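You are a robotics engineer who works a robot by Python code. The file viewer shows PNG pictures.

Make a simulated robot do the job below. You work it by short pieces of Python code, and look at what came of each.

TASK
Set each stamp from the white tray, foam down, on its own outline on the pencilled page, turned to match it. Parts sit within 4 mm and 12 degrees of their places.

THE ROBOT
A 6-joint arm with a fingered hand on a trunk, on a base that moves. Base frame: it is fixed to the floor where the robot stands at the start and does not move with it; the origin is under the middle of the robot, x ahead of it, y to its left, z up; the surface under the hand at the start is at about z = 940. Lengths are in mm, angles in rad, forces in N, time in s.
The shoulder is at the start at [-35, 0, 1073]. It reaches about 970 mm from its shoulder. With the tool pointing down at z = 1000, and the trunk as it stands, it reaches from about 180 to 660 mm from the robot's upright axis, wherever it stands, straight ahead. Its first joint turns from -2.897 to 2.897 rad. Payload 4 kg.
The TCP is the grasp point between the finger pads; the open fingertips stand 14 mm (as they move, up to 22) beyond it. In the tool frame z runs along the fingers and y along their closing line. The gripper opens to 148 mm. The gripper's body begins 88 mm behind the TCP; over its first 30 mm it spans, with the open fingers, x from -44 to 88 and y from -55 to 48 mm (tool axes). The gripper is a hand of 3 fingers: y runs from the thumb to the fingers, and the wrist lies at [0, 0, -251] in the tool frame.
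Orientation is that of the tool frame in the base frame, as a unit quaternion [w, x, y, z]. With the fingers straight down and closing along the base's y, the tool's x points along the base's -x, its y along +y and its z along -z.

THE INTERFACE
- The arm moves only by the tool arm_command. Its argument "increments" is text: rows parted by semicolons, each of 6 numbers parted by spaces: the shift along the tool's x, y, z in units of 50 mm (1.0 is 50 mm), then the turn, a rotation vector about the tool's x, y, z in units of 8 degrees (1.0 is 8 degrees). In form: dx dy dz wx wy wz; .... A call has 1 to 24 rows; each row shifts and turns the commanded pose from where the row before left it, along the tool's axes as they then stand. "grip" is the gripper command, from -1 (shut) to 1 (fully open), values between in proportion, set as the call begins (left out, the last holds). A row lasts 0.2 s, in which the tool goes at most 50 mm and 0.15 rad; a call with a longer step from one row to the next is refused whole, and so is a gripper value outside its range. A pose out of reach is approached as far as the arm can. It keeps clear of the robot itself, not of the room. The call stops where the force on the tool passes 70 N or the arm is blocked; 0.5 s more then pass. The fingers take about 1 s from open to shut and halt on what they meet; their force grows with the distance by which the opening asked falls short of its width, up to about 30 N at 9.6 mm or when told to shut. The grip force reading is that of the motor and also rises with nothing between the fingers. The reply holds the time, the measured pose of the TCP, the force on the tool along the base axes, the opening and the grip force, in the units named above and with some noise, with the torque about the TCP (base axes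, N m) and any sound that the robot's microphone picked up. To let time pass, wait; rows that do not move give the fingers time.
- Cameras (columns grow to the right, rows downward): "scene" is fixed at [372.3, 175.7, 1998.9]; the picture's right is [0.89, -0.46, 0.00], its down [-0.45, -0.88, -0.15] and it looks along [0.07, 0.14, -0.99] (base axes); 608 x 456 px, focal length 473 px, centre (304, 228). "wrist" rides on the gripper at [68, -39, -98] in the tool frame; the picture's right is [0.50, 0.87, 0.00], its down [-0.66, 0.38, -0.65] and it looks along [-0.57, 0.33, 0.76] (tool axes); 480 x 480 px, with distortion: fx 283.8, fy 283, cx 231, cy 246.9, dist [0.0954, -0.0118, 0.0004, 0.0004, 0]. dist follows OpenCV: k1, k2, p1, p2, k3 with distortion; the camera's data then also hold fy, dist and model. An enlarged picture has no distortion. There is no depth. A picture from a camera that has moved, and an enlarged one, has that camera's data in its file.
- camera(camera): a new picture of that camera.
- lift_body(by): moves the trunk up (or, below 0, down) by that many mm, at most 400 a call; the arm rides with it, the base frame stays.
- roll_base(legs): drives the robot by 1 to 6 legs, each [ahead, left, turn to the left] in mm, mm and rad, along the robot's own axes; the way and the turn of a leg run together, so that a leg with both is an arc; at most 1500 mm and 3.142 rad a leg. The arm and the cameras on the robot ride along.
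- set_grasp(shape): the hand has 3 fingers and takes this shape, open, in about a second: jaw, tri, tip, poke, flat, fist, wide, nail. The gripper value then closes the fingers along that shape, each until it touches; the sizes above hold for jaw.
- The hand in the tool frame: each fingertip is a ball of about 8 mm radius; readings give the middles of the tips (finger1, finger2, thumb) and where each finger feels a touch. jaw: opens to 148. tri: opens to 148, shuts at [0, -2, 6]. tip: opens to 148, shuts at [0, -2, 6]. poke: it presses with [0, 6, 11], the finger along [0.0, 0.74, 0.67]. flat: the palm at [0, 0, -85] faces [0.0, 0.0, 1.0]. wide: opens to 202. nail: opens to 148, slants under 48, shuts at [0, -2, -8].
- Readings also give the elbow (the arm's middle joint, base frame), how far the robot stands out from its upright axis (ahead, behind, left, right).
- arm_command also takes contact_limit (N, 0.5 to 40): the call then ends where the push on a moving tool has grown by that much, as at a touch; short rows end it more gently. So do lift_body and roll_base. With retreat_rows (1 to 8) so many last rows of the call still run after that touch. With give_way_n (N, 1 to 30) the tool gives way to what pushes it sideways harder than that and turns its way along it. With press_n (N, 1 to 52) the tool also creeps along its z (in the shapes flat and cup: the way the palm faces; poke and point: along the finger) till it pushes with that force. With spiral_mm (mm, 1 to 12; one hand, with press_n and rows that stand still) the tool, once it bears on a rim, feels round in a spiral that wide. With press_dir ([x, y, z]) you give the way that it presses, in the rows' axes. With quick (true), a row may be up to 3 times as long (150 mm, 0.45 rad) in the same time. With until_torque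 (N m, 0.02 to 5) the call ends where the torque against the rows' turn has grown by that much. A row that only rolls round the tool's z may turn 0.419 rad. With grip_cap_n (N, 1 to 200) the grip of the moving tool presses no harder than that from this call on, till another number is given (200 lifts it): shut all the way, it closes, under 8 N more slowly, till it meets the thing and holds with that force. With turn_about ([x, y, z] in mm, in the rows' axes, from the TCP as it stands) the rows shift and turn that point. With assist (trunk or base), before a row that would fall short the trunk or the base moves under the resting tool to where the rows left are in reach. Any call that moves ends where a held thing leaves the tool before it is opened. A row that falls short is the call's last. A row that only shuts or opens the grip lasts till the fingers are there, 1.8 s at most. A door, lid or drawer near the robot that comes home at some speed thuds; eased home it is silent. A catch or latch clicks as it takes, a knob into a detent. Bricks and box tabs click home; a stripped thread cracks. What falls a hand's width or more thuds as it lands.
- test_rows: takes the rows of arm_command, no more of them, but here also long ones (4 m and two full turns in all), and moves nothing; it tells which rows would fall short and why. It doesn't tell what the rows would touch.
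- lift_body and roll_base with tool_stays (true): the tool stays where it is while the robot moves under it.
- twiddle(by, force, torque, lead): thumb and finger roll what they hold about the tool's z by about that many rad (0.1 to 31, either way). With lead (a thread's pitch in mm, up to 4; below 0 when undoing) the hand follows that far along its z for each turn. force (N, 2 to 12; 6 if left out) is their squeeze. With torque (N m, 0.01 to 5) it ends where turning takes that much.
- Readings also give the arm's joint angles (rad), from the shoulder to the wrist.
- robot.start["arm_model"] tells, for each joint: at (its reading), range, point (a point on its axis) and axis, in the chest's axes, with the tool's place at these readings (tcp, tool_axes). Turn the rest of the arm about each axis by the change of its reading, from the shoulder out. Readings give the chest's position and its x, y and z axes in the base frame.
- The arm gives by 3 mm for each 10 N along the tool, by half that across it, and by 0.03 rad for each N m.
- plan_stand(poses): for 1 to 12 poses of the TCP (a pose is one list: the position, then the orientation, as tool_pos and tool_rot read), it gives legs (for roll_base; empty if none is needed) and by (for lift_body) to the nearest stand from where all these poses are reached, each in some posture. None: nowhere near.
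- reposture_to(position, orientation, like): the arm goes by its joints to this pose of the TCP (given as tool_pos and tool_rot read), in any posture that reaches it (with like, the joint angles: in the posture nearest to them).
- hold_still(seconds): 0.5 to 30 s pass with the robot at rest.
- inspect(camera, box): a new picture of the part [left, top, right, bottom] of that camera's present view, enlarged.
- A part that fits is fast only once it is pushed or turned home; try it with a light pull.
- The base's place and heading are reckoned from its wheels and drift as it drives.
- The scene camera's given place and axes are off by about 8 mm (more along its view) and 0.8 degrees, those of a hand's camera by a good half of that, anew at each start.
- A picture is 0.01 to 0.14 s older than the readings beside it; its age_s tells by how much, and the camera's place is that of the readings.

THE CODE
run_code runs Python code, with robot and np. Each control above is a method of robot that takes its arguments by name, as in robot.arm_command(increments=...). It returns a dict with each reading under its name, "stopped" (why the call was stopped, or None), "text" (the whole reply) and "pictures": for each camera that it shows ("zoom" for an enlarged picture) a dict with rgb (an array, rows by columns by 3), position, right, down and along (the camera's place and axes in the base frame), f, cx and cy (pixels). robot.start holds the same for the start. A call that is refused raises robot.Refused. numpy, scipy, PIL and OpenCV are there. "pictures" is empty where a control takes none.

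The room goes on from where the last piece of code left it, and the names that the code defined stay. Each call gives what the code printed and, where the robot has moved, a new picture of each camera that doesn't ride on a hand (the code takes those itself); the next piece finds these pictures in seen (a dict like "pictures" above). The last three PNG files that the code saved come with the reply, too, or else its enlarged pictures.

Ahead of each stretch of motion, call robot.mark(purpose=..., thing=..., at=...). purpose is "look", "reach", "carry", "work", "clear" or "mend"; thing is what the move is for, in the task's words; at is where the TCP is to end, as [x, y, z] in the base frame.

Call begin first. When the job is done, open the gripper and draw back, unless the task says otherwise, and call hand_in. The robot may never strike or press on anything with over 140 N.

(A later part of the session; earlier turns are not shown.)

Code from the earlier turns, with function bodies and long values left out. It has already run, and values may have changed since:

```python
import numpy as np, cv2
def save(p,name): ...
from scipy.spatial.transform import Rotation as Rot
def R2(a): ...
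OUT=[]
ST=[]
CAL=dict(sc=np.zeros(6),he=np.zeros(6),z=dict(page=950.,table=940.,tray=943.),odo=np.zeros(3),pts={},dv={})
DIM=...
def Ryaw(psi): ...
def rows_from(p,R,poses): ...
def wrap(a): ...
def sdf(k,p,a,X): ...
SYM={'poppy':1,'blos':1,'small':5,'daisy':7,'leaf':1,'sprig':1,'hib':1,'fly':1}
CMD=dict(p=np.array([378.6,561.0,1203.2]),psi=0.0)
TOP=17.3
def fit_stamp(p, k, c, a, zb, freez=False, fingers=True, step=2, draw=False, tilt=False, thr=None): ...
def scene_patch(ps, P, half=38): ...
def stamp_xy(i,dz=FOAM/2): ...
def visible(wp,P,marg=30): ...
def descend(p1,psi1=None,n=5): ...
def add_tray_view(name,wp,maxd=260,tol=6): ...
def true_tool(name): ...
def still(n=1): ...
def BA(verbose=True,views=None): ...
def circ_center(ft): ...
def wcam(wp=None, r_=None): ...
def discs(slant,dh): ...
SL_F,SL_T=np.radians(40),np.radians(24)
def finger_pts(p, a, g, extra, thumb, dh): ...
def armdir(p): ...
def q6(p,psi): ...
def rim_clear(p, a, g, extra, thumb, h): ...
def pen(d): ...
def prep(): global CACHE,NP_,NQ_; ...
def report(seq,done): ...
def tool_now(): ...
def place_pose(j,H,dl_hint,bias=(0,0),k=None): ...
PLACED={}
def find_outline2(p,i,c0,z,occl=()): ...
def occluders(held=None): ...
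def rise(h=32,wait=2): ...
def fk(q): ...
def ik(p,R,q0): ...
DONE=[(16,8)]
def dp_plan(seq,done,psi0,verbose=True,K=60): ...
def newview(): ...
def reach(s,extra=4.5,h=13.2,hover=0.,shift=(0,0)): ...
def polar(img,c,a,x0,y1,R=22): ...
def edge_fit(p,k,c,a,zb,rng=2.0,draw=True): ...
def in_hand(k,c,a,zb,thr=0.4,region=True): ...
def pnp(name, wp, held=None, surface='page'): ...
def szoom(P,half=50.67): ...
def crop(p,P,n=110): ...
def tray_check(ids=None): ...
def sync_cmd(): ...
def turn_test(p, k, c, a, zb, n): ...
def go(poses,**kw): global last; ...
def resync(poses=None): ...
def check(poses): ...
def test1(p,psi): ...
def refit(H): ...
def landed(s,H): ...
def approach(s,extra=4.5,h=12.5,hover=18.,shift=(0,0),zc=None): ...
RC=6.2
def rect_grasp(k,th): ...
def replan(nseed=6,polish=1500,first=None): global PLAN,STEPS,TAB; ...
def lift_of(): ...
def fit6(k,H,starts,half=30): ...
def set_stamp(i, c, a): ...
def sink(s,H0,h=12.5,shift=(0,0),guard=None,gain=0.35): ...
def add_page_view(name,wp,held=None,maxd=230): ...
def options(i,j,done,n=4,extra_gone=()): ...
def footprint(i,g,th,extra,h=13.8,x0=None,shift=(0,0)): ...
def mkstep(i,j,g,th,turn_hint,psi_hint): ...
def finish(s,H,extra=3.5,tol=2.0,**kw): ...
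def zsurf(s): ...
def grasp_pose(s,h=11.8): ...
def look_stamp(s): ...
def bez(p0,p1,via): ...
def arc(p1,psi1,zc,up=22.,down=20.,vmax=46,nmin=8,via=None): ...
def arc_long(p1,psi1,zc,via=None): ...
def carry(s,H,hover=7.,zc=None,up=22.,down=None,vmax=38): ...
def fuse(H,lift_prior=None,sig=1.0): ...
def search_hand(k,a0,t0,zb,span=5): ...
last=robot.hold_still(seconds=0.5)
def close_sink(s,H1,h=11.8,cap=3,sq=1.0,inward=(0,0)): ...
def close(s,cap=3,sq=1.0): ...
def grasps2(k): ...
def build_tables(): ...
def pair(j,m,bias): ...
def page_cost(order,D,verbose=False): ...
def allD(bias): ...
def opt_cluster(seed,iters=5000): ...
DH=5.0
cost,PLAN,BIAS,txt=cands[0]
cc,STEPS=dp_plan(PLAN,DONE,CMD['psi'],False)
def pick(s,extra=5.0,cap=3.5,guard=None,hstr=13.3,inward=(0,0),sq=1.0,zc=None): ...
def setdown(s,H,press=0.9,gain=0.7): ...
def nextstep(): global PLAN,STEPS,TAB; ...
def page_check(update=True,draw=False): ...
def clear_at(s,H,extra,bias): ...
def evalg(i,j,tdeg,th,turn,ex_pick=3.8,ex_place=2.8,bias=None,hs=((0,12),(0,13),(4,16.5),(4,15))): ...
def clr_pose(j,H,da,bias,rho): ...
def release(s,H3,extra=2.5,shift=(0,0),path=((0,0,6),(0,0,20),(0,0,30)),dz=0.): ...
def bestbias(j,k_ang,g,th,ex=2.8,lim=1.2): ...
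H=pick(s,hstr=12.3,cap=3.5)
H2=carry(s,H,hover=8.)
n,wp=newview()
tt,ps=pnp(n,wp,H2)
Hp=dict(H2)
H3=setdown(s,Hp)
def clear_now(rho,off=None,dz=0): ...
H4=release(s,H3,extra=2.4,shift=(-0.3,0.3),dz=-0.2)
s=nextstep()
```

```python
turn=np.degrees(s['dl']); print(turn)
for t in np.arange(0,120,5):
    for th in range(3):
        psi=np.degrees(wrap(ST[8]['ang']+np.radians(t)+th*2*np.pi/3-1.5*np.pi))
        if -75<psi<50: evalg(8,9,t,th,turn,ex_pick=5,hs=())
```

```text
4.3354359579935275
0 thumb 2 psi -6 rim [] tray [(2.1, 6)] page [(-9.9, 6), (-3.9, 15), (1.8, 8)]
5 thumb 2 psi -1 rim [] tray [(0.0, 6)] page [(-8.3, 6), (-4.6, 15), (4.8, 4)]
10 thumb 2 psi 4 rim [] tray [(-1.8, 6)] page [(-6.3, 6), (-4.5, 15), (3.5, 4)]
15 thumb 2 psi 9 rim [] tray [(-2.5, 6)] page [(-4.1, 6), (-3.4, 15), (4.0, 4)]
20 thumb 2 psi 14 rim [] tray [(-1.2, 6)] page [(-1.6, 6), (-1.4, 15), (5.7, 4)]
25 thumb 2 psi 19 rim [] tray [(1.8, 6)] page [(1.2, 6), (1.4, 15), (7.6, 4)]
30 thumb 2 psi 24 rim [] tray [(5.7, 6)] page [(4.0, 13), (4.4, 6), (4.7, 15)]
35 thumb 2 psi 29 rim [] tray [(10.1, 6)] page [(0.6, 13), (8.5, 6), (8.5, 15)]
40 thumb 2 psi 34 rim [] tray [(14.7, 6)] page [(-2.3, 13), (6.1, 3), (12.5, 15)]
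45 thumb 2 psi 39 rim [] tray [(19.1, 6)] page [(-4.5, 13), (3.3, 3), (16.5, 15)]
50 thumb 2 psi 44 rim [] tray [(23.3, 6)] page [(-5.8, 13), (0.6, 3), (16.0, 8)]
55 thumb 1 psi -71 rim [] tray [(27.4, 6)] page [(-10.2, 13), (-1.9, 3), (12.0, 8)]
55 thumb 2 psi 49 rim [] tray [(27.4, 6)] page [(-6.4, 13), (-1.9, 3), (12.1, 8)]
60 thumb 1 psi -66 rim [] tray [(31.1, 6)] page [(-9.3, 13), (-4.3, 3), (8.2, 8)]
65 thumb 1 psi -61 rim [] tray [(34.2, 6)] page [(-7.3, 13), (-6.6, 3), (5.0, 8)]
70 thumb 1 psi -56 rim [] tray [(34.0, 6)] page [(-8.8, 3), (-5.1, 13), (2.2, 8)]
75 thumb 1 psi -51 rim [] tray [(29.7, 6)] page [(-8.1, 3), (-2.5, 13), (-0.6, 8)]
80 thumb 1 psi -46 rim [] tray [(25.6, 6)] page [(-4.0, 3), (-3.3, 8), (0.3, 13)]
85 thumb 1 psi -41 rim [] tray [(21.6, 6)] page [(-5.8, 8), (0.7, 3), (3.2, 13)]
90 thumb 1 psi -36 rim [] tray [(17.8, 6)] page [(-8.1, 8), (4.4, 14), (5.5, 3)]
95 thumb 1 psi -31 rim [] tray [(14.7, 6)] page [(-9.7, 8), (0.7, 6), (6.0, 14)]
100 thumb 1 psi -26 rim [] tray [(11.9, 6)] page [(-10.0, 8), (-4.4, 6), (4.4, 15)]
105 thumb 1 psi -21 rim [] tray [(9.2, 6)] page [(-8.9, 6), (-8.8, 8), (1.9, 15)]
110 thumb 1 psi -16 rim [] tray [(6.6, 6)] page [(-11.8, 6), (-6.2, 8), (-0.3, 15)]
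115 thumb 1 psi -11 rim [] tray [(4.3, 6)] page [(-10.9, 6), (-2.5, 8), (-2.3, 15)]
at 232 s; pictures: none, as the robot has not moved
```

```python
away=np.array([np.cos(s['psi']+np.pi/2),np.sin(s['psi']+np.pi/2)])
H0=approach(s,extra=5.0,h=11.0,hover=20.,shift=away*0.7)
e=sink(s,H0,h=10.8,shift=away*0.7); H1=look_stamp(s); save(np.hstack([H0['im'],H1['im']]),'a.png')
tp,tR,ps=tool_now(); print('grasp centre - tool (tool axes)',(tR.T@np.r_[H1['X'][:2]+R2(H1['ang'])@s['g'][1]-tp[:2],0]).round(1),np.degrees(H1['a']).round(1))
ims=page_check()
```

```text
reach rows 12 read-cmd [-0.4 -2.2 -1. ] yaw -0.2 tips [44.1 44.2 43.4]
stamp minus map [-0.2   0.21] 0.1 in tool [-1.14 -3.65 36.63] q 0.77
hover err [-0.2 -2.4 -1. ] at grasp: err [ 0.3 -0.6  1.9] read-cmd [ 0.2 -1.4  1.2] h 12.7 F [0.3, -0.5, 0.2] None
stamp minus map [0.46 1.19] -0.4 in tool [-0.85 -4.14 18.72] q 0.86
grasp centre - tool (tool axes) [-0.9  0.9  0. ] -0.3
8:(-0.6,-0.6,0.6°,q0.90) 5:(1.1,-0.4,-2.0°,q0.88) 6:(1.3,-0.7,-1.4°,q0.87) 4:(0.5,-0.4,1.4°,q0.84) 2:(0.5,0.7,2.1°,q0.86) 14:(0.9,-1.0,-0.8°,q0.90) 1:(0.3,0.4,-2.6°,q0.83) 7:(-0.1,0.6,-0.6°,q0.87) 0:(1.1,-0.2,0.5°,q0.81) 12:(1.4,-1.2,1.0°,q0.90) 18:(-0.1,-1.4,0.5°,q0.77) 17:(0.3,-2.0,-0.8°,q0.88) 13:(-1.7,-1.9,4.4°,q0.90) 3:(1.6,-0.4,1.8°,q0.90) 15:(0.3,-0.8,-0.9°,q0.87)
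at 236 s; pictures: scene, a.png
```

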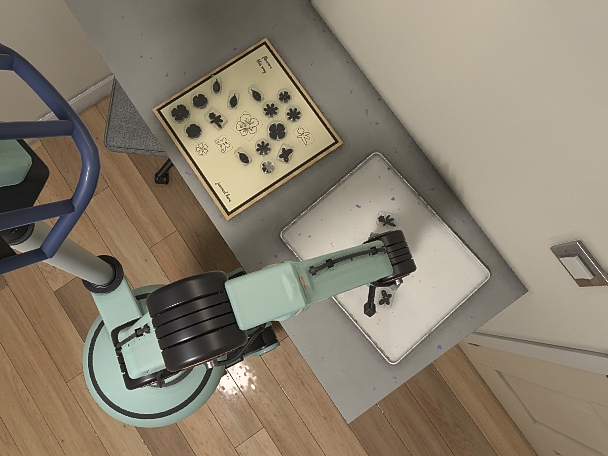

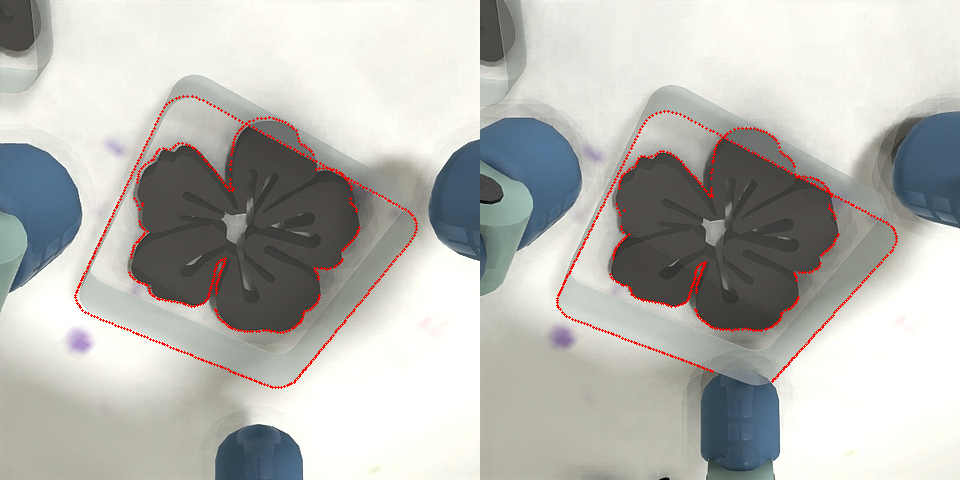

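```python
H=close_sink(s,H1,h=10.9,cap=5,sq=0.6,inward=away*0.9); save(H['im'],'a.png')
print(np.degrees(H['a']).round(1))
if last.get('touch') and all(t is not None for t in last['touch']):
    H=fuse(H,lift_of()); print(clear_at(s,H,2.8,BIAS[9]))
    tp,tR,ps=tool_now()
    for tip,tc in zip(last['fingertips'],last['touch']):
        q=R2(-(H['a']+ps))@((tR@np.array(tip))[:2]-(tR@H['t'])[:2]); d=np.array(tip[:2])-tc[:2]; print(q.round(1),np.degrees(np.arctan2(d[1],-d[0])).round())
```

```text
close move [ 0.1  2.  -1.8]
closed: t 237.6 h 10.1 width 60.2 force 3.8 F [-0.2, 0.5, 0.5] tips [[32.8, 18.5, 5.1], [-33.3, 18.7, 6.5], [0.0, -37.5, 6.1]] touch [[27.1, 16.9, 5.7], [-27.0, 17.6, 6.1], [-0.1, -31.6, 5.9]]
stamp minus map [-0.92  2.05] 0.3 in tool [-1.   -4.34 16.12] q 0.86
0.4
   fused [-0.31 -4.61 15.29] dz -0.83 contact heights [np.float64(9.6), np.float64(9.2), np.float64(9.4)]
[('f1', 178, [(3.5, 6), (39.3, 14)]), ('f2', 58, [(7.8, 4), (12.4, 3)]), ('th', 298, [(3.3, 13), (3.3, 15)])]
[-33.   23.3] 164.0
[33.1 23. ] 10.0
[ -0.6 -32.9] -91.0
at 238 s; pictures: scene, a.png
```

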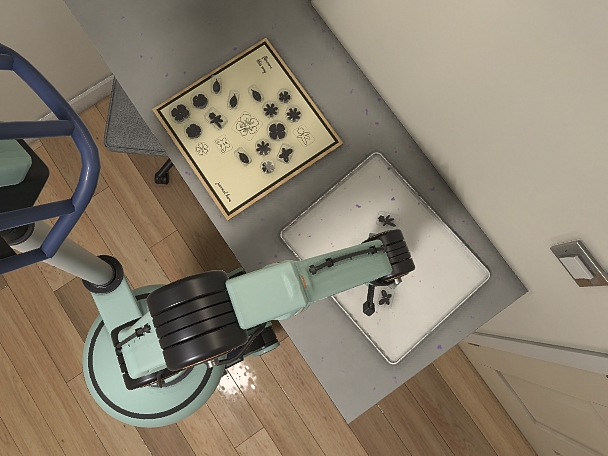

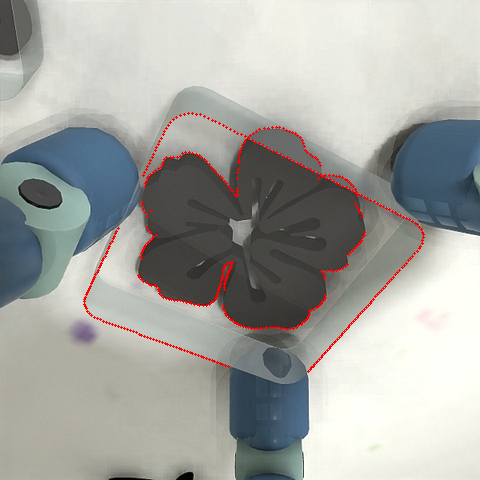

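```python
H2=carry(s,H,hover=8.,zc=CAL['z']['page']+H['t'][2]+31,up=24,down=16,vmax=42); save(H2['im'],'a.png')
t0=H2['t']-[0,0,11.3]
out,im=fit6('hib',H2,[np.r_[t0,a_,0,H2['a']] for a_ in (0,.08,-.08)],half=48)
for q,x in out[:3]: print(round(q,3),x[:3].round(2),np.degrees(x[3:]).round(1))
save(np.hstack([H2['im'],im]),'a.png')
```

```text
carry rows 18 read-cmd [-0.  -2.1  0.1] F [0.5, -0.7, -0.7] width 60.3 3.2 slip [-0.55  0.52 -0.  ] -0.4 q 0.7
   tips [[32.3, 19.6, 5.7], [-32.4, 18.7, 5.4], [-0.1, -37.7, 5.8]] touch [[27.2, 18.0, 6.1], [-27.6, 18.0, 4.8], [-0.3, -31.3, 6.1]]
   fused [-0.36 -4.28 14.71] dz -0.58 contact heights [np.float64(8.6), np.float64(9.9), np.float64(8.6)]
0.695 [-1.02 -3.96  4.57] [0.2 1.2 0.7]
0.693 [-0.46 -4.18  3.61] [-0.7  1.8  0.4]
0.692 [-0.78 -4.08  3.94] [-0.7  1.4  0.1]
at 242 s; pictures: scene, a.png
```

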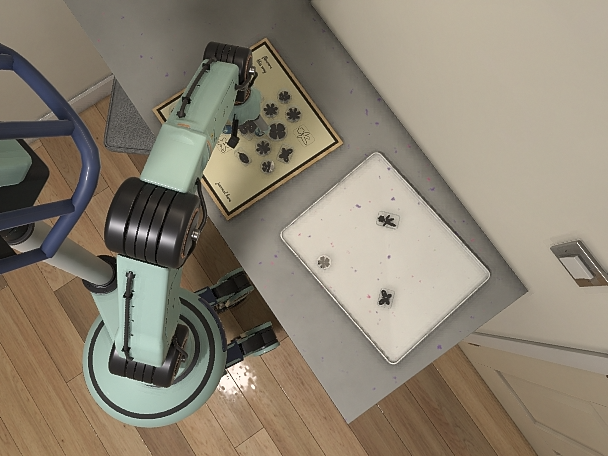

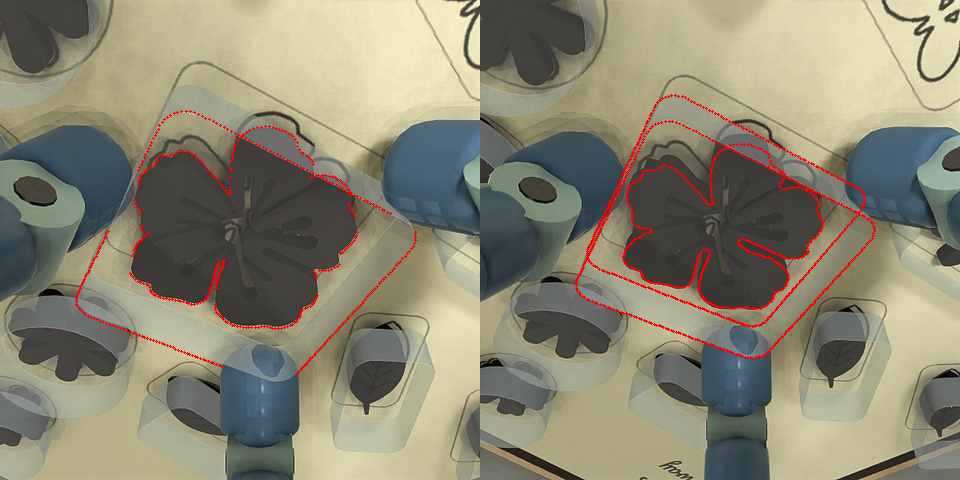

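```python
H2['t']=np.array([-0.6,-4.2,15.2]); H2['a']=H2['a']+np.radians(0.3)
H3=setdown(s,H2,press=0.5); save(H3['im'],'a.png'); print('read-cmd',(tool_now()[0]-CMD['p']).round(1),last['touch'],last['width'])
print(clear_now(41.0,OUT[9]['p']+H3['off']-(Ryaw(CMD['psi'])@H2['t'])[:2]))
```

```text
outlines seen 1 [-0.1  0.1]
hover err [ 0.  -2.2  0.1] final move [-0.1  0.8 -9.2] 0.1
   outlines seen 1 [0.  0.2]
landed F [-0.6, -0.4, 2.9] foam height -0.9 offset [-0.04 -0.07] by hand [-0.02  0.36] angle 1.0 q 0.72
read-cmd [ 0.  -1.1 -0.5] [[27.1, 17.2, 6.2], [-26.9, 18.2, 5.9], [-0.9, -31.1, 5.5]] 60.0
[[(3.7, 6), (38.8, 14)], [(7.5, 4), (12.7, 3)], [(2.4, 15), (3.1, 13)]]
at 243 s; pictures: scene, a.png
```

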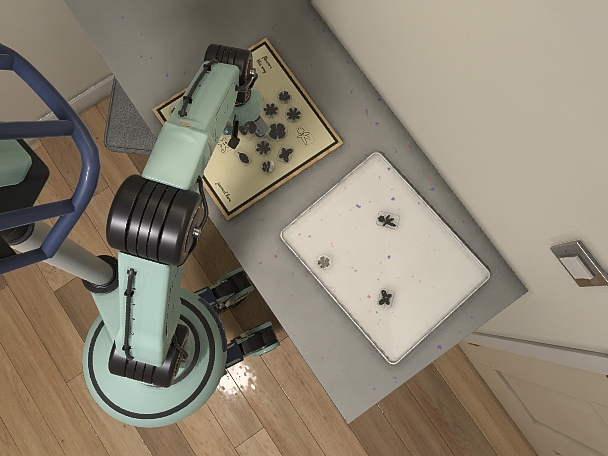

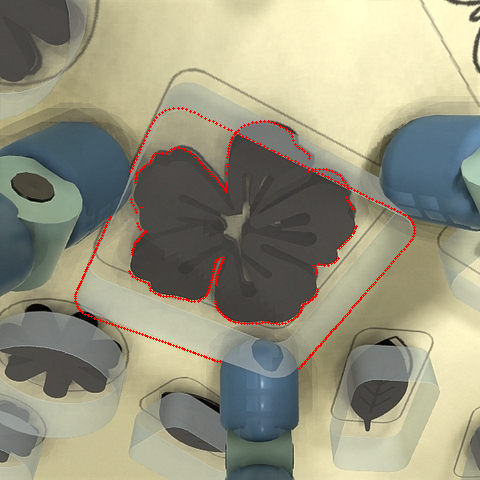

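```python
H4=release(s,H3,extra=2.8,shift=(0,-0.3),dz=0.6,path=((0,0,6),(0,0,20),(0,0,32))); save(H4['im'],'a.png')
s=nextstep()
for t in np.arange(0,61,2.5):
    g,dev,X=rect_grasp('fly',np.radians(t)); print(t,g[1].round(1),round(g[2],2),dev.round(0))
turn=np.degrees(s['dl'])
for t in np.arange(0,120,10):
    for th in range(3):
        psi=np.degrees(wrap(ST[6]['ang']+np.radians(t)+th*2*np.pi/3-1.5*np.pi))
        if -75<psi<55: evalg(6,11,t,th,turn,ex_pick=5,hs=())
print(OUT[11]['p'],OUT[10]['p'],OUT[16]['p'],ST[6]['p'])
```

```text
outlines seen 1 [-0.3  0.2]
released: offset [-0.31 -0.35] angle 0.8 q 0.73 tips [39.7 40.8 41.1]
NEXT 6 11 fly th 30 thumb 2 reachturn 19 psi 47 turn 48 tray 99.0 rim 40.4 page 5.2
0.0 [ 1.8 -0. ] 24.48 [ 0. 30. 30.]
2.5 [1.8 0.5] 24.5 [ 2. 32. 27.]
5.0 [1.8 1.1] 24.57 [ 5. 35. 25.]
7.5 [1.8 1.6] 24.69 [ 7. 37. 22.]
10.0 [1.8 2.2] 24.86 [10. 40. 20.]
12.5 [1.8 2.7] 25.07 [12. 42. 17.]
15.0 [1.8 3.3] 25.31 [15. 40. 15.]
17.5 [1.8 3.8] 25.56 [10. 37. 12.]
20.0 [1.6 4.2] 25.78 [ 4. 34. 10.]
22.5 [1.3 4.5] 25.97 [ 1. 30.  7.]
25.0 [0.9 4.8] 26.12 [ 7. 26.  5.]
27.5 [0.5 5. ] 26.2 [12. 22.  2.]
30.0 [0. 5.] 26.23 [17. 17.  0.]
32.5 [-0.5  5. ] 26.2 [22. 12.  2.]
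35.0 [-0.9  4.8] 26.12 [26.  7.  5.]
37.5 [-1.3  4.5] 25.97 [30.  1.  7.]
40.0 [-1.6  4.2] 25.78 [34.  4. 10.]
42.5 [-1.8  3.8] 25.56 [37. 10. 12.]
45.0 [-1.8  3.3] 25.31 [40. 15. 15.]
47.5 [-1.8  2.7] 25.07 [42. 12. 17.]
50.0 [-1.8  2.2] 24.86 [40. 10. 20.]
52.5 [-1.8  1.6] 24.69 [37.  7. 22.]
55.0 [-1.8  1.1] 24.57 [35.  5. 25.]
57.5 [-1.8  0.5] 24.5 [32.  2. 27.]
60.0 [-1.8  0. ] 24.48 [30.  0. 30.]
0 thumb 2 psi 17 rim [] tray [(106.3, 5)] page [(-2.9, 6), (7.8, 14), (11.4, 9)]
10 thumb 2 psi 27 rim [] tray [(105.5, 5)] page [(4.7, 6), (9.0, 9), (12.5, 14)]
20 thumb 2 psi 37 rim [] tray [(106.1, 5)] page [(6.7, 5), (6.8, 9), (12.2, 6)]
30 thumb 1 psi -73 rim [] tray [(101.5, 14)] page [(1.4, 9), (5.5, 5), (18.8, 6)]
30 thumb 2 psi 47 rim [] tray [(101.5, 14)] page [(5.1, 9), (5.5, 5), (18.8, 6)]
40 thumb 1 psi -63 rim [] tray [(97.5, 14)] page [(-0.4, 9), (8.8, 5), (15.3, 14)]
50 thumb 1 psi -53 rim [] tray [(95.9, 14)] page [(-2.3, 9), (8.1, 14), (13.4, 5)]
60 thumb 1 psi -43 rim [] tray [(95.5, 14)] page [(-3.8, 9), (1.0, 14), (10.9, 6)]
70 thumb 1 psi -33 rim [] tray [(95.7, 14)] page [(-5.6, 14), (-3.1, 9), (5.8, 6)]
80 thumb 1 psi -23 rim [] tray [(96.7, 14)] page [(-8.8, 14), (-0.1, 9), (0.4, 6)]
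90 thumb 1 psi -13 rim [] tray [(98.1, 14)] page [(-6.3, 6), (-6.0, 14), (5.6, 9)]
100 thumb 1 psi -3 rim [] tray [(100.1, 14)] page [(-12.2, 6), (-1.4, 14), (12.6, 9)]
110 thumb 1 psi 7 rim [] tray [(103.0, 14)] page [(-10.7, 6), (3.2, 14), (13.8, 9)]
[379.96453006 578.21637273] [332.07016055 590.32432535] [553.74306169 511.52451059] [542.06835124 100.22763207]
at 245 s; pictures: scene, a.png
```

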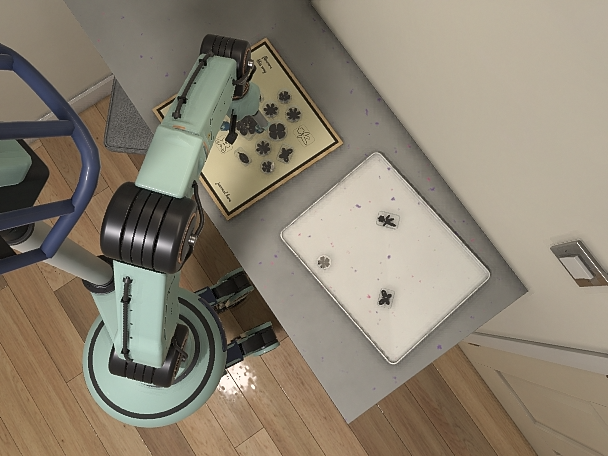

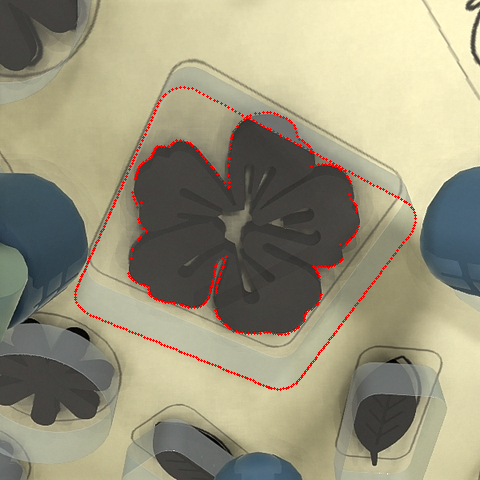

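```python
H=pick(s,hstr=11.8,cap=3.5,sq=0.0)
print(np.degrees(H['a']).round(1),clear_at(s,H,3.5,BIAS[11]))
ims=page_check()
```

```text
reach rows 16 read-cmd [-1.8 -0.9 -1.7] yaw 0.0 tips [32.2 31.8 30.8]
stamp minus map [-1.37  1.29] 0.0 in tool [-1.79 -4.   35.93] q 0.8
hover err [-0.7 -1.9 -1.7] at grasp: err [-1.4 -0.3 -0.6] read-cmd [-1.6 -0.9 -1.5] h 11.2 F [0.7, 0.2, 0.4] None
stamp minus map [-1.16  0.97] -0.1 in tool [-1.04 -4.42 17.22] q 0.84
closed: width 37.8 force 3.9 F [-0.7, 0.3, -0.7] tips [[23.6, 12.5, 6.3], [-23.1, 13.3, 6.4], [0.5, -26.0, 5.9]] touch [[18.1, 8.1, 6.3], [-17.7, 8.7, 6.2], [-0.2, -20.1, 6.0]]
stamp minus map [-1.02  0.42] -0.5 in tool [-0.76 -4.73 17.43] q 0.85
   fused [-0.41 -5.1  16.92] dz -0.51 contact heights [np.float64(10.6), np.float64(10.7), np.float64(10.9)]
-0.3 [('f1', 245, [(21.8, 14), (56.9, 6)]), ('f2', 125, [(4.0, 5), (19.3, 6)]), ('th', 5, [(3.9, 9), (20.7, 14)])]
8:(-0.6,-0.6,0.6°,q0.90) 5:(1.1,-0.4,-2.0°,q0.89) 6:(1.3,-0.8,-1.3°,q0.87) 4:(0.5,-0.5,1.9°,q0.84) 2:(0.5,0.7,2.1°,q0.87) 14:(1.0,-1.2,-0.7°,q0.91) 1:(0.3,0.4,-2.6°,q0.83) 7:(-0.1,0.6,-0.5°,q0.87) 0:(1.1,-0.2,0.6°,q0.81) 12:(1.4,-1.2,1.0°,q0.90) 18:(-0.1,-1.4,0.5°,q0.77) 17:(0.4,-2.0,-0.6°,q0.89) 13:(-1.7,-1.9,4.4°,q0.90) 3:(1.6,-0.4,1.8°,q0.90) 15:(0.3,-0.8,-0.5°,q0.87) 9:(-0.5,-0.6,0.5°,q0.86)
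at 250 s; pictures: scene, b.png
```

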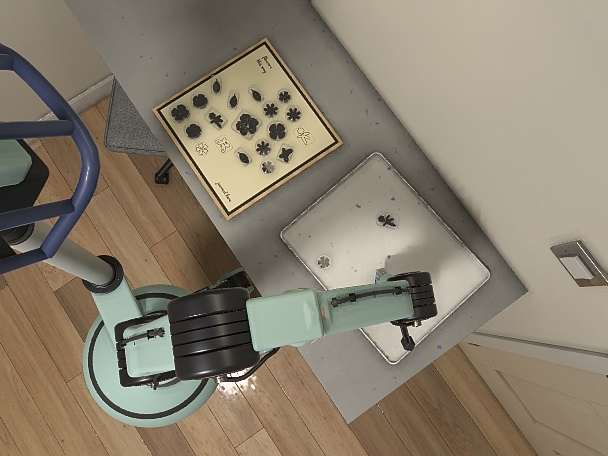

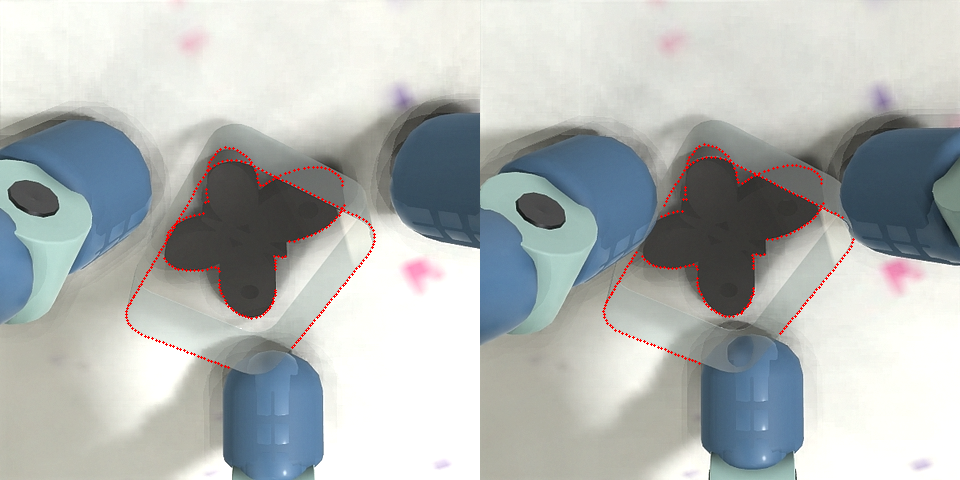

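```python
finish(s,H,extra=3.6,tol=1.8,dz=0.3)
```

```text
carry rows 22 read-cmd [ 1.5 -0.7 -0.3] F [0.1, 0.2, -0.3] width 36.9 2.2 slip [-0.23 -0.18 -0.  ] -0.5 q 0.79
   tips [[21.6, 13.1, 5.7], [-23.1, 13.3, 6.4], [0.5, -26.0, 5.9]] touch [[16.8, 8.9, 6.2], [-18.8, 7.7, 6.9], [-0.1, -19.7, 6.8]]
   fused [-0.46 -5.33 16.73] dz -0.19 contact heights [np.float64(10.5), np.float64(9.8), np.float64(9.9)]
   outlines seen 1 [-0.3  0.5]
hover err [ 1.5 -1.  -0.5] final move [-1.3  0.4 -8.3] 0.7
   outlines seen 1 [-0.3  1.6]
landed F [-0.9, 0.7, -0.3] foam height 0.2 offset [-0.22  0.57] by hand [-0.29  0.39] angle -0.0 q 0.78
   outlines seen 1 [-0.9  1.7]
released: offset [-0.58  0.07] angle -0.8 q 0.83 tips [29.9 29.3 30. ]
at 258 s; pictures: scene, a.png
```

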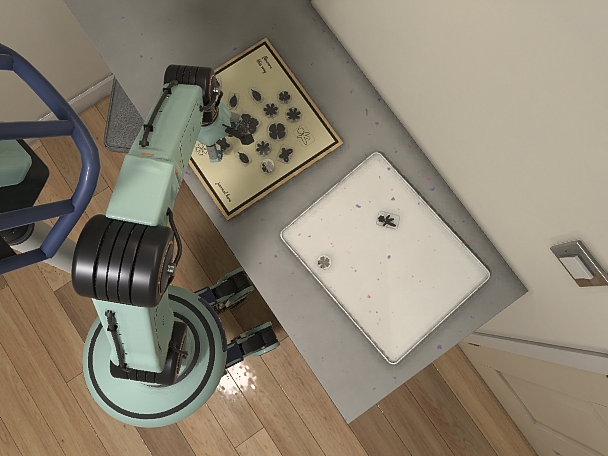

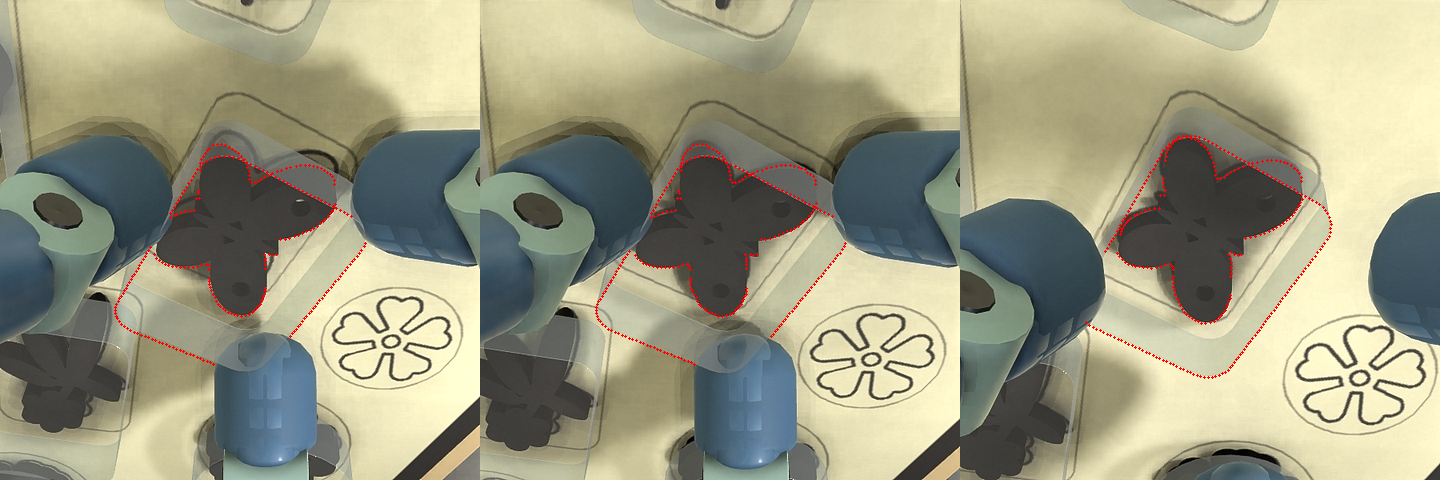

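```python
s=nextstep(); op=options(14,10,DONE,n=8); print(ST[14]['p'],np.degrees(ST[14]['ang']),np.degrees(OUT[10]['ang']),SYM,np.degrees(CMD['psi']))
Ryaw0=Ryaw
u=OUT[10]['p']-[50.2,231.9]; u=u/np.linalg.norm(u); side=np.array([u[1],-u[0],0.])
def Rt(t): return Rot.from_rotvec(np.cross([0,0,1.],side)*t).as_matrix()
for t in (0,0.02,0.03,0.04):
    for psi in (7,60):
        res=[]
        for z in (968,980,990,1000,1008):
            inc=rows_from(CMD['p'],Ryaw0(CMD['psi']),[(np.r_[OUT[10]['p']+[-2,1],z],Rt(t)@Ryaw0(np.radians(psi)))])
            res.append(robot.test_rows(increments=inc)['text'].startswith('every'))
        print(t,psi,res)
res=[]
for psi in np.arange(-60,125,5.):
    g=(np.radians(psi)+1.5*np.pi,np.zeros(2),DIM['small'][0]+RC); X,Rr=finger_pts(OUT[10]['p'],0.,g,2.8,0,DH)
    d=sorted((round(float((sdf(OUT[m]['kind'],v[:2],v[2],X)-Rr).min()),1),m) for m,v in PLACED.items())[:2]
    print(psi,d,round(rim_clear(ST[14]['p'],0.,g,5,0,12.),1))
```

```text
NEXT 14 10 small th 45 thumb 1 reachturn -91 psi 4 turn 3 tray 99.0 rim 4.0 page 5.2
14 10 b 165 th 45 thumb 0 psi -116 turn 3 tray 99.0 rim 4.9 page 5.2 cost 1.0
14 10 b 166 th 45 thumb 1 psi 4 turn 3 tray 99.0 rim 4.0 page 5.2 cost 1.7
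14 10 b 168 th 48 thumb 0 psi -113 turn 3 tray 99.0 rim 4.0 page 4.3 cost 2.0
14 10 b 162 th 42 thumb 0 psi -119 turn 3 tray 99.0 rim 5.9 page 3.6 cost 2.1
14 10 b 163 th 42 thumb 1 psi 1 turn 3 tray 99.0 rim 5.0 page 3.6 cost 2.4
14 10 b 169 th 48 thumb 1 psi 7 turn 3 tray 99.0 rim 3.1 page 4.3 cost 3.2
14 10 b 171 th 51 thumb 0 psi -110 turn 3 tray 99.0 rim 3.2 page 2.7 cost 4.6
14 10 b 159 th 39 thumb 0 psi -122 turn 3 tray 99.0 rim 6.9 page 2.1 cost 5.4
[458.65299531 232.08206571] 109.28787513633394 184.25411979077688 {'poppy': 1, 'blos': 1, 'small': 5, 'daisy': 7, 'leaf': 1, 'sprig': 1, 'hib': 1, 'fly': 1} 95.74731243470073
0 7 [False, False, False, False, False]
0 60 [True, False, False, False, False]
0.02 7 [True, True, True, True, True]
0.02 60 [True, True, True, True, True]
0.03 7 [True, True, True, True, True]
0.03 60 [True, True, True, True, True]
0.04 7 [True, True, True, True, True]
0.04 60 [True, True, True, True, True]
-60.0 [(-16.2, 5), (-5.0, 11)] -2.3
-55.0 [(-15.5, 5), (-6.6, 11)] -1.5
-50.0 [(-13.9, 5), (-7.9, 11)] -0.5
-45.0 [(-11.7, 5), (-9.0, 11)] 0.7
-40.0 [(-9.8, 11), (-9.5, 5)] 2.1
-35.0 [(-10.4, 11), (-7.0, 5)] 3.6
-30.0 [(-10.7, 11), (-4.4, 5)] 5.3
-25.0 [(-10.7, 11), (-1.8, 5)] 7.2
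-20.0 [(-8.6, 11), (0.8, 5)] 9.2
-15.0 [(-6.4, 11), (3.4, 5)] 9.6
-10.0 [(-3.8, 11), (6.0, 5)] 7.5
-5.0 [(-1.2, 11), (8.3, 5)] 5.5
0.0 [(1.4, 11), (9.2, 5)] 3.7
5.0 [(4.0, 11), (6.9, 5)] 2.1
10.0 [(4.4, 5), (6.6, 11)] 0.6
15.0 [(1.8, 5), (9.1, 11)] -0.7
20.0 [(-0.8, 5), (11.4, 11)] -1.8
25.0 [(-3.3, 5), (11.5, 11)] -2.7
30.0 [(-6.0, 5), (9.2, 11)] -3.4
35.0 [(-8.5, 5), (7.1, 11)] -3.9
40.0 [(-10.9, 5), (5.0, 11)] -4.2
45.0 [(-13.1, 5), (3.1, 11)] -4.3
50.0 [(-14.9, 5), (1.3, 11)] -4.1
55.0 [(-16.0, 5), (-0.3, 11)] -3.7
60.0 [(-16.2, 5), (-1.8, 11)] -3.1
65.0 [(-15.5, 5), (-3.1, 11)] -2.3
70.0 [(-13.9, 5), (-4.2, 11)] -1.3
75.0 [(-11.7, 5), (-5.1, 11)] -0.1
80.0 [(-9.5, 5), (-5.9, 11)] 1.3
85.0 [(-7.0, 5), (-6.4, 11)] 2.9
90.0 [(-6.7, 11), (-4.4, 5)] 4.6
95.0 [(-6.7, 11), (-1.8, 5)] 6.5
100.0 [(-5.8, 11), (0.8, 5)] 8.5
105.0 [(-4.4, 11), (3.4, 5)] 9.6
110.0 [(-2.5, 11), (6.0, 5)] 7.5
115.0 [(-0.3, 11), (8.3, 5)] 5.5
120.0 [(2.0, 11), (9.2, 5)] 3.7
at 258 s; pictures: scene
```

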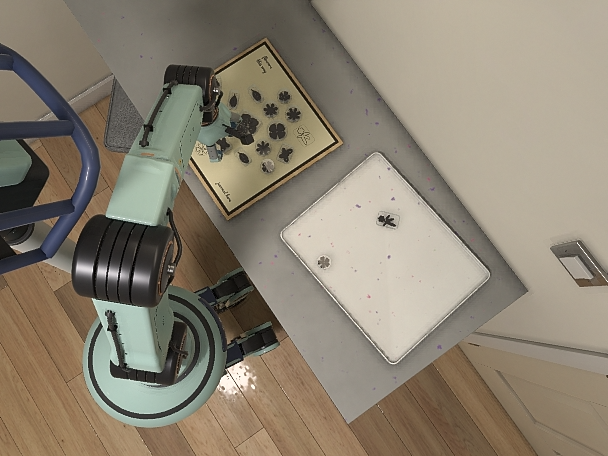

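```python
CMD['R']=Ryaw0(CMD['psi']); RT=Rt(0.033)
def Ryaw(psi): return RT@Ryaw0(psi)
o=op[1]; g0=o['g'][0]+(np.radians(3.0)-o['psi']); s=mkstep(14,10,(g0,np.zeros(2),o['g'][2]),o['th'],3,3)
H0=approach(s,extra=4.6,h=12.0,hover=19.); save(H0['im'],'a.png')
```

```text
step 14 10 psi 3.0 turn 3.0 q6 -1.62 -0.66
reach rows 16 read-cmd [-1.6 -0.7  1. ] yaw -0.2 tips [26.2 26.9 27.3]
stamp minus map [-0.47  0.9 ] 0.1 in tool [-2.22  0.73 38.62] q 0.87
at 261 s; pictures: scene, a.png
```

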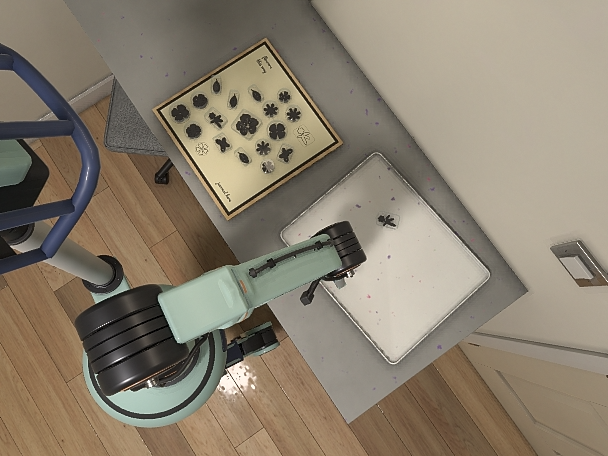

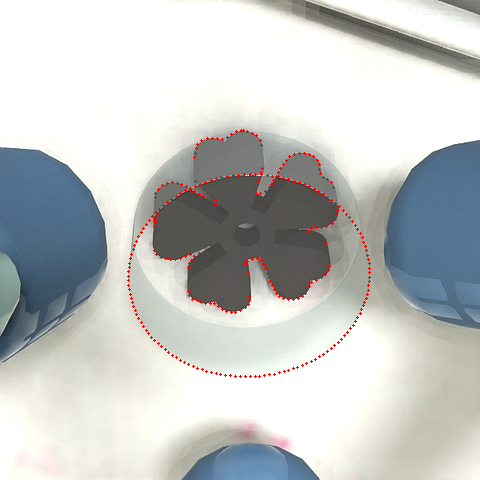

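```python
e=sink(s,H0,h=12.0,guard=8); assert last['stopped'] is None and np.linalg.norm(e[:2])<4.5
H1=look_stamp(s); assert H1['q']>0.5
h=last['tool_pos'][2]-6-zsurf(s); assert h>9.3
H=close_sink(s,H1,h=11.8,cap=3.5,sq=1.0) if h>12.6 else close(s,cap=3.5,sq=1.0)
save(np.hstack([H1['im'],H['im']]),'b.png')
assert last.get('touch') and all(t is not None for t in last['touch'])
H=fuse(H,lift_of()); print(clear_at(s,H,3.0,BIAS[10]))
ims=page_check()
```

```text
hover err [-1.2 -1.4  1. ] at grasp: err [-0.3 -0.7 -0.2] read-cmd [-0.7 -1.2 -0.2] h 11.8 F [0.5, 0.1, -0.6] None
stamp minus map [0.03 0.53] -0.1 in tool [-0.8   0.79 17.85] q 0.78
closed: width 30.2 force 3.3 F [0.1, -0.1, 0.0] tips [[18.8, 10.8, 4.7], [-18.8, 10.4, 4.9], [0.2, -21.5, 6.6]] touch [[13.8, 8.1, 5.2], [-14.5, 7.8, 5.2], [-1.4, -14.7, 6.0]]
stamp minus map [-0.38 -0.16] -0.1 in tool [-0.43  0.22 18.14] q 0.83
   fused [-0.36  0.48 18.14] dz -0.01 contact heights [np.float64(12.9), np.float64(12.9), np.float64(12.1)]
[('f1', 156, [(14.1, 5), (46.1, 11)]), ('f2', 36, [(3.7, 11), (7.2, 5)]), ('th', 276, [(20.3, 11), (42.9, 5)])]
8:(-0.6,-0.6,0.6°,q0.90) 5:(1.1,-0.4,-2.0°,q0.89) 6:(1.3,-0.7,-1.4°,q0.87) 4:(0.5,-0.5,1.9°,q0.84) 2:(0.5,0.7,2.1°,q0.86) 14:(0.9,-1.0,-0.8°,q0.90) 1:(0.3,0.5,-2.5°,q0.83) 7:(-0.1,0.6,-0.5°,q0.87) 0:(1.1,-0.2,0.6°,q0.81) 12:(1.4,-1.2,1.0°,q0.90) 18:(-0.6,-1.6,0.6°,q0.78) 17:(0.4,-2.0,-0.5°,q0.83) 13:(-1.7,-1.9,4.3°,q0.89) 3:(1.6,-0.4,1.8°,q0.90) 15:(0.3,-0.8,-0.6°,q0.86) 9:(-0.5,-0.6,0.5°,q0.86) 11:(-0.7,-0.1,-0.7°,q0.93)
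at 263 s; pictures: scene, b.png
```

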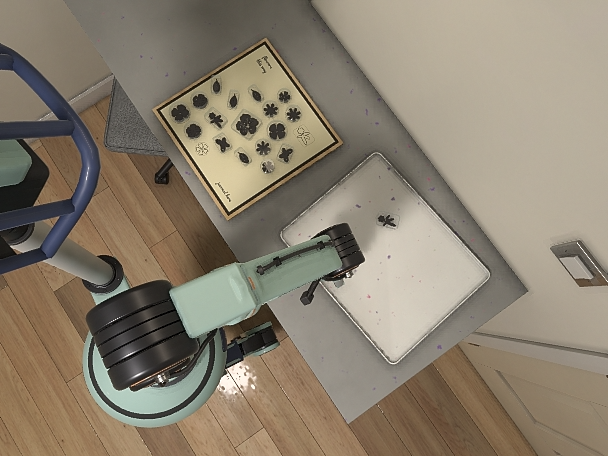

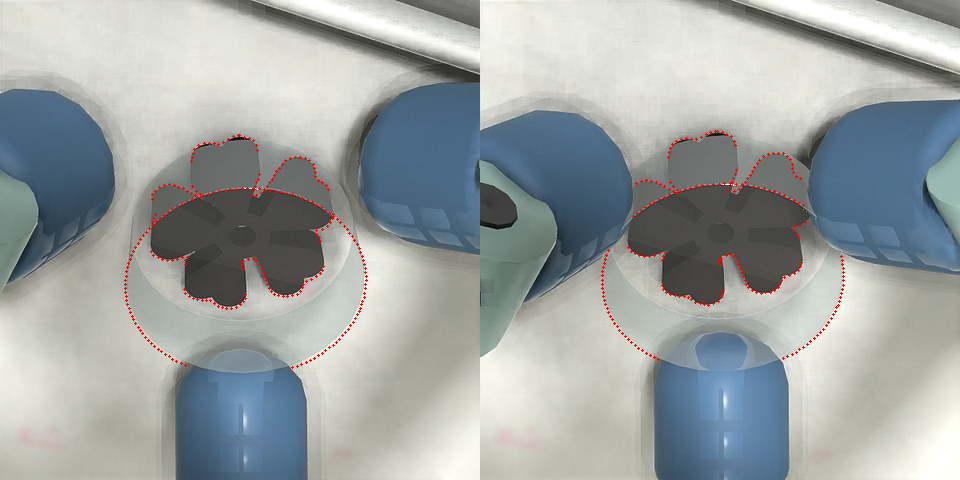

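```python
finish(s,H,extra=3.4,tol=1.8,dz=0.3)
```

```text
carry rows 18 read-cmd [ 0.4 -1.4 -0.1] F [0.5, 0.0, -0.3] width 29.9 3.3 slip [-0.28  0.06 -0.  ] -0.4 q 0.78
   tips [[18.7, 12.3, 5.5], [-18.8, 10.4, 4.9], [0.2, -21.5, 6.6]] touch [[13.2, 8.6, 4.5], [-14.2, 8.1, 5.0], [-2.1, -14.8, 5.2]]
   fused [-0.48  0.59 18.  ] dz -0.13 contact heights [np.float64(13.5), np.float64(13.0), np.float64(12.8)]
   outlines seen 0 
hover err [ 0.4 -1.4 -0.1] final move [-0.4  0.7 -8.5] 0.3
   outlines seen 0 
landed F [-1.2, 0.4, 2.2] foam height -0.9 offset [-1.35 -1.12] by hand [-0.97 -0.78] angle 0.2 q 0.72
   outlines seen 0 
released: offset [ 0.88 -0.42] angle -0.1 q 0.81 tips [25.  25.3 25.1]
at 270 s; pictures: scene, a.png
```

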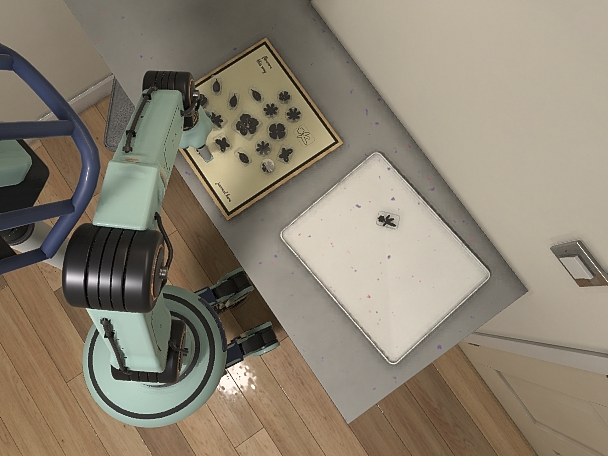

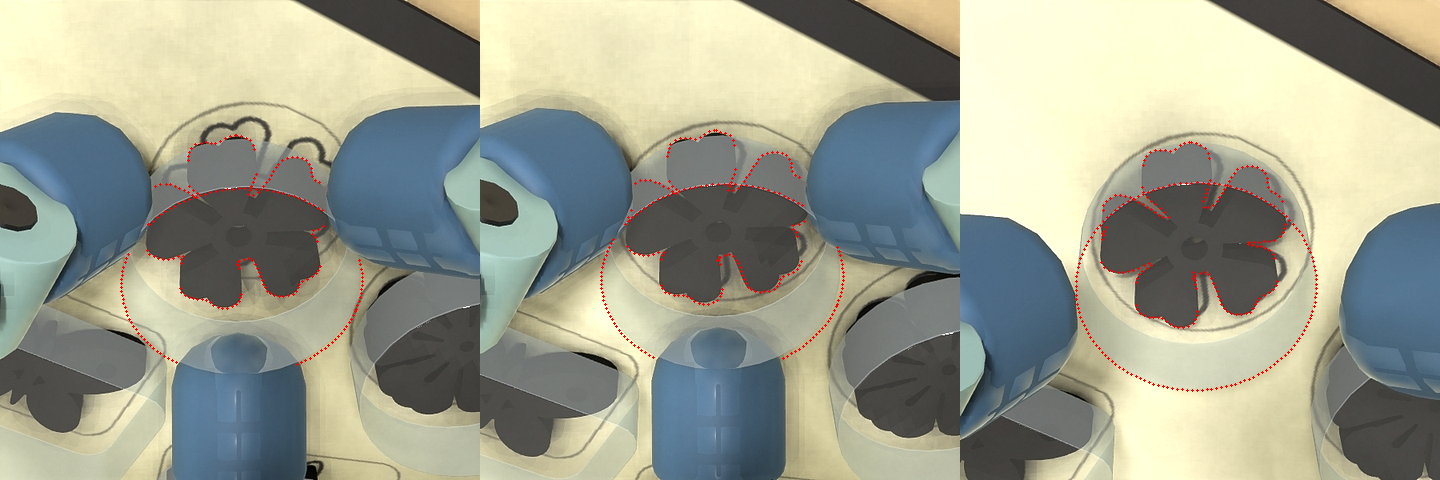

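```python
s=nextstep()
for t in np.arange(150,200,2.5):
    g,dev,X=rect_grasp('sprig',np.radians(t)); print(t,g[1].round(1),round(g[2],2),dev.round(0))
turn=np.degrees(s['dl'])
for t in (120,125,175,177.5,180,185):
    for th in range(3):
        psi=np.degrees(wrap(ST[5]['ang']+np.radians(t)+th*2*np.pi/3-1.5*np.pi))
        st=ST[5]; g=rect_grasp('sprig',np.radians(t))[0]
        X,Rr=finger_pts(OUT[16]['p'],st['ang']+s['dl'],g,3.5,th,DH)
        dq=sorted((round(float((sdf(OUT[m]['kind'],v[:2],v[2],X)-Rr).min()),1),m) for m,v in PLACED.items())[:3]
        print(t,th,round(psi),'q6',wrap(q6(st['p'],np.radians(psi))).round(2),dq)
print(ST[5]['p'],np.degrees(ST[5]['ang']),np.degrees(OUT[16]['ang']))
```

```text
NEXT 5 16 sprig th 175 thumb 0 reachturn -53 psi -47 turn -41 tray 99.0 rim 49.2 page 3.9
150.0 [ 0.  -4.7] 25.63 [30.  0. 30.]
152.5 [ 0.6 -4.7] 25.66 [27.  2. 32.]
155.0 [ 1.1 -4.7] 25.73 [25.  5. 35.]
157.5 [ 1.7 -4.7] 25.86 [22.  7. 37.]
160.0 [ 2.3 -4.7] 26.03 [20. 10. 40.]
162.5 [ 2.8 -4.7] 26.26 [17. 12. 42.]
165.0 [ 3.4 -4.7] 26.54 [15. 15. 45.]
167.5 [ 4.  -4.6] 26.88 [12. 11. 47.]
170.0 [ 4.7 -4.2] 27.28 [10.  4. 50.]
172.5 [ 5.3 -3.5] 27.75 [ 7.  4. 52.]
175.0 [ 5.9 -2.4] 28.2 [ 5. 13. 46.]
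177.5 [ 6.2 -1.2] 28.47 [ 2. 21. 38.]
180.0 [6.4 0. ] 28.56 [ 0. 30. 30.]
182.5 [6.2 1.2] 28.47 [ 2. 38. 21.]
185.0 [5.9 2.4] 28.2 [ 5. 46. 13.]
187.5 [5.3 3.5] 27.75 [ 7. 52.  4.]
190.0 [4.7 4.2] 27.28 [10. 50.  4.]
192.5 [4.  4.6] 26.88 [12. 47. 11.]
195.0 [3.4 4.7] 26.54 [15. 45. 15.]
197.5 [2.8 4.7] 26.26 [17. 42. 12.]
120 0 -102 q6 0.24 [(-8.4, 13), (9.0, 17), (12.7, 12)]
120 1 18 q6 -1.86 [(-11.5, 13), (8.9, 17), (12.4, 12)]
120 2 138 q6 2.33 [(-11.5, 13), (9.0, 17), (12.4, 12)]
125 0 -97 q6 0.15 [(-7.7, 13), (13.6, 17), (16.8, 12)]
125 1 23 q6 -1.94 [(-11.5, 13), (13.5, 17), (16.7, 12)]
125 2 143 q6 2.25 [(-11.5, 13), (13.6, 17), (16.7, 12)]
175 0 -47 q6 -0.72 [(3.7, 12), (4.1, 17), (11.7, 13)]
175 1 73 q6 -2.81 [(1.1, 17), (3.7, 12), (10.4, 13)]
175 2 -167 q6 1.37 [(1.1, 17), (4.8, 12), (10.4, 13)]
177.5 0 -44 q6 -0.76 [(1.3, 12), (3.9, 17), (12.0, 13)]
177.5 1 76 q6 -2.86 [(0.8, 17), (1.3, 12), (10.9, 13)]
177.5 2 -164 q6 1.33 [(0.8, 17), (2.4, 12), (10.9, 13)]
180 0 -42 q6 -0.81 [(-1.2, 12), (3.7, 17), (12.3, 13)]
180 1 78 q6 -2.9 [(-1.2, 12), (0.4, 17), (11.4, 13)]
180 2 -162 q6 1.29 [(0.1, 12), (0.4, 17), (11.4, 13)]
185 0 -37 q6 -0.9 [(-6.3, 12), (3.3, 17), (13.0, 13)]
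185 1 83 q6 -2.99 [(-6.3, 12), (-0.2, 17), (12.2, 13)]
185 2 -157 q6 1.2 [(-4.6, 12), (-0.2, 17), (12.2, 13)]
[629.92356238 249.30263937] 48.294929157370035 7.1318286746683635
at 270 s; pictures: none, as the robot has not moved
```

```python
for t in np.arange(150,196,2.5):
    g=rect_grasp('sprig',np.radians(t))[0]; res=[]
    def dq(b,da):
        X,Rr=finger_pts(OUT[16]['p']+b,OUT[16]['ang']+np.radians(da),g,3.3,0,6.0)
        return sorted((round(float((sdf(OUT[m]['kind'],PLACED[m][:2],PLACED[m][2],X)-Rr).min()),1),m) for m in (12,13,17))[:2]
    for da in (-4,-2,0,2,4):
        for a in np.arange(0,360,30):
            b=1.2*np.array([np.cos(np.radians(a)),np.sin(np.radians(a))]); d=dq(b,da); res.append((d[0][0]-0.1*abs(da),da,b.round(1).tolist(),d))
    print(t,dq(np.zeros(2),0),max(res)[1:])
```

```text
150.0 [(2.0, 13), (10.7, 17)] (4, [0.6, -1.0], [(4.7, 13), (8.8, 17)])
152.5 [(3.1, 13), (9.9, 17)] (4, [0.6, -1.0], [(5.8, 13), (8.1, 17)])
155.0 [(4.1, 13), (9.2, 17)] (4, [0.6, -1.0], [(6.9, 13), (7.4, 17)])
157.5 [(5.2, 13), (8.4, 17)] (4, [1.2, 0.0], [(7.5, 13), (7.8, 17)])
160.0 [(6.4, 13), (7.6, 17)] (2, [1.2, 0.0], [(7.8, 13), (7.8, 17)])
162.5 [(6.8, 17), (7.5, 13)] (0, [1.2, 0.0], [(7.7, 17), (8.2, 13)])
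165.0 [(6.0, 17), (8.7, 13)] (-2, [1.0, 0.6], [(7.9, 13), (7.9, 17)])
167.5 [(5.2, 17), (9.4, 12)] (-4, [1.0, 0.6], [(7.7, 17), (8.1, 13)])
170.0 [(4.5, 17), (7.7, 12)] (-4, [1.0, 0.6], [(7.0, 17), (9.0, 13)])
172.5 [(4.1, 17), (5.8, 12)] (-4, [1.0, 0.6], [(6.6, 17), (8.8, 12)])
175.0 [(3.5, 12), (3.9, 17)] (-4, [1.0, 0.6], [(6.3, 17), (6.6, 12)])
177.5 [(1.1, 12), (3.6, 17)] (-4, [1.0, -0.6], [(5.1, 12), (5.3, 17)])
180.0 [(-1.4, 12), (3.4, 17)] (-4, [1.0, -0.6], [(2.6, 12), (5.0, 17)])
182.5 [(-4.0, 12), (3.2, 17)] (-4, [1.0, -0.6], [(0.1, 12), (4.8, 17)])
185.0 [(-6.5, 12), (3.0, 17)] (-4, [1.0, -0.6], [(-2.5, 12), (4.6, 17)])
187.5 [(-9.1, 12), (2.8, 17)] (-4, [0.6, -1.0], [(-5.0, 12), (3.8, 17)])
190.0 [(-11.3, 12), (2.5, 17)] (-4, [1.0, -0.6], [(-7.3, 12), (4.0, 17)])
192.5 [(-13.0, 12), (2.0, 17)] (-4, [1.0, -0.6], [(-9.3, 12), (3.4, 17)])
195.0 [(-14.1, 12), (1.3, 17)] (-4, [0.6, -1.0], [(-10.8, 12), (2.0, 17)])
at 270 s; pictures: none, as the robot has not moved
```

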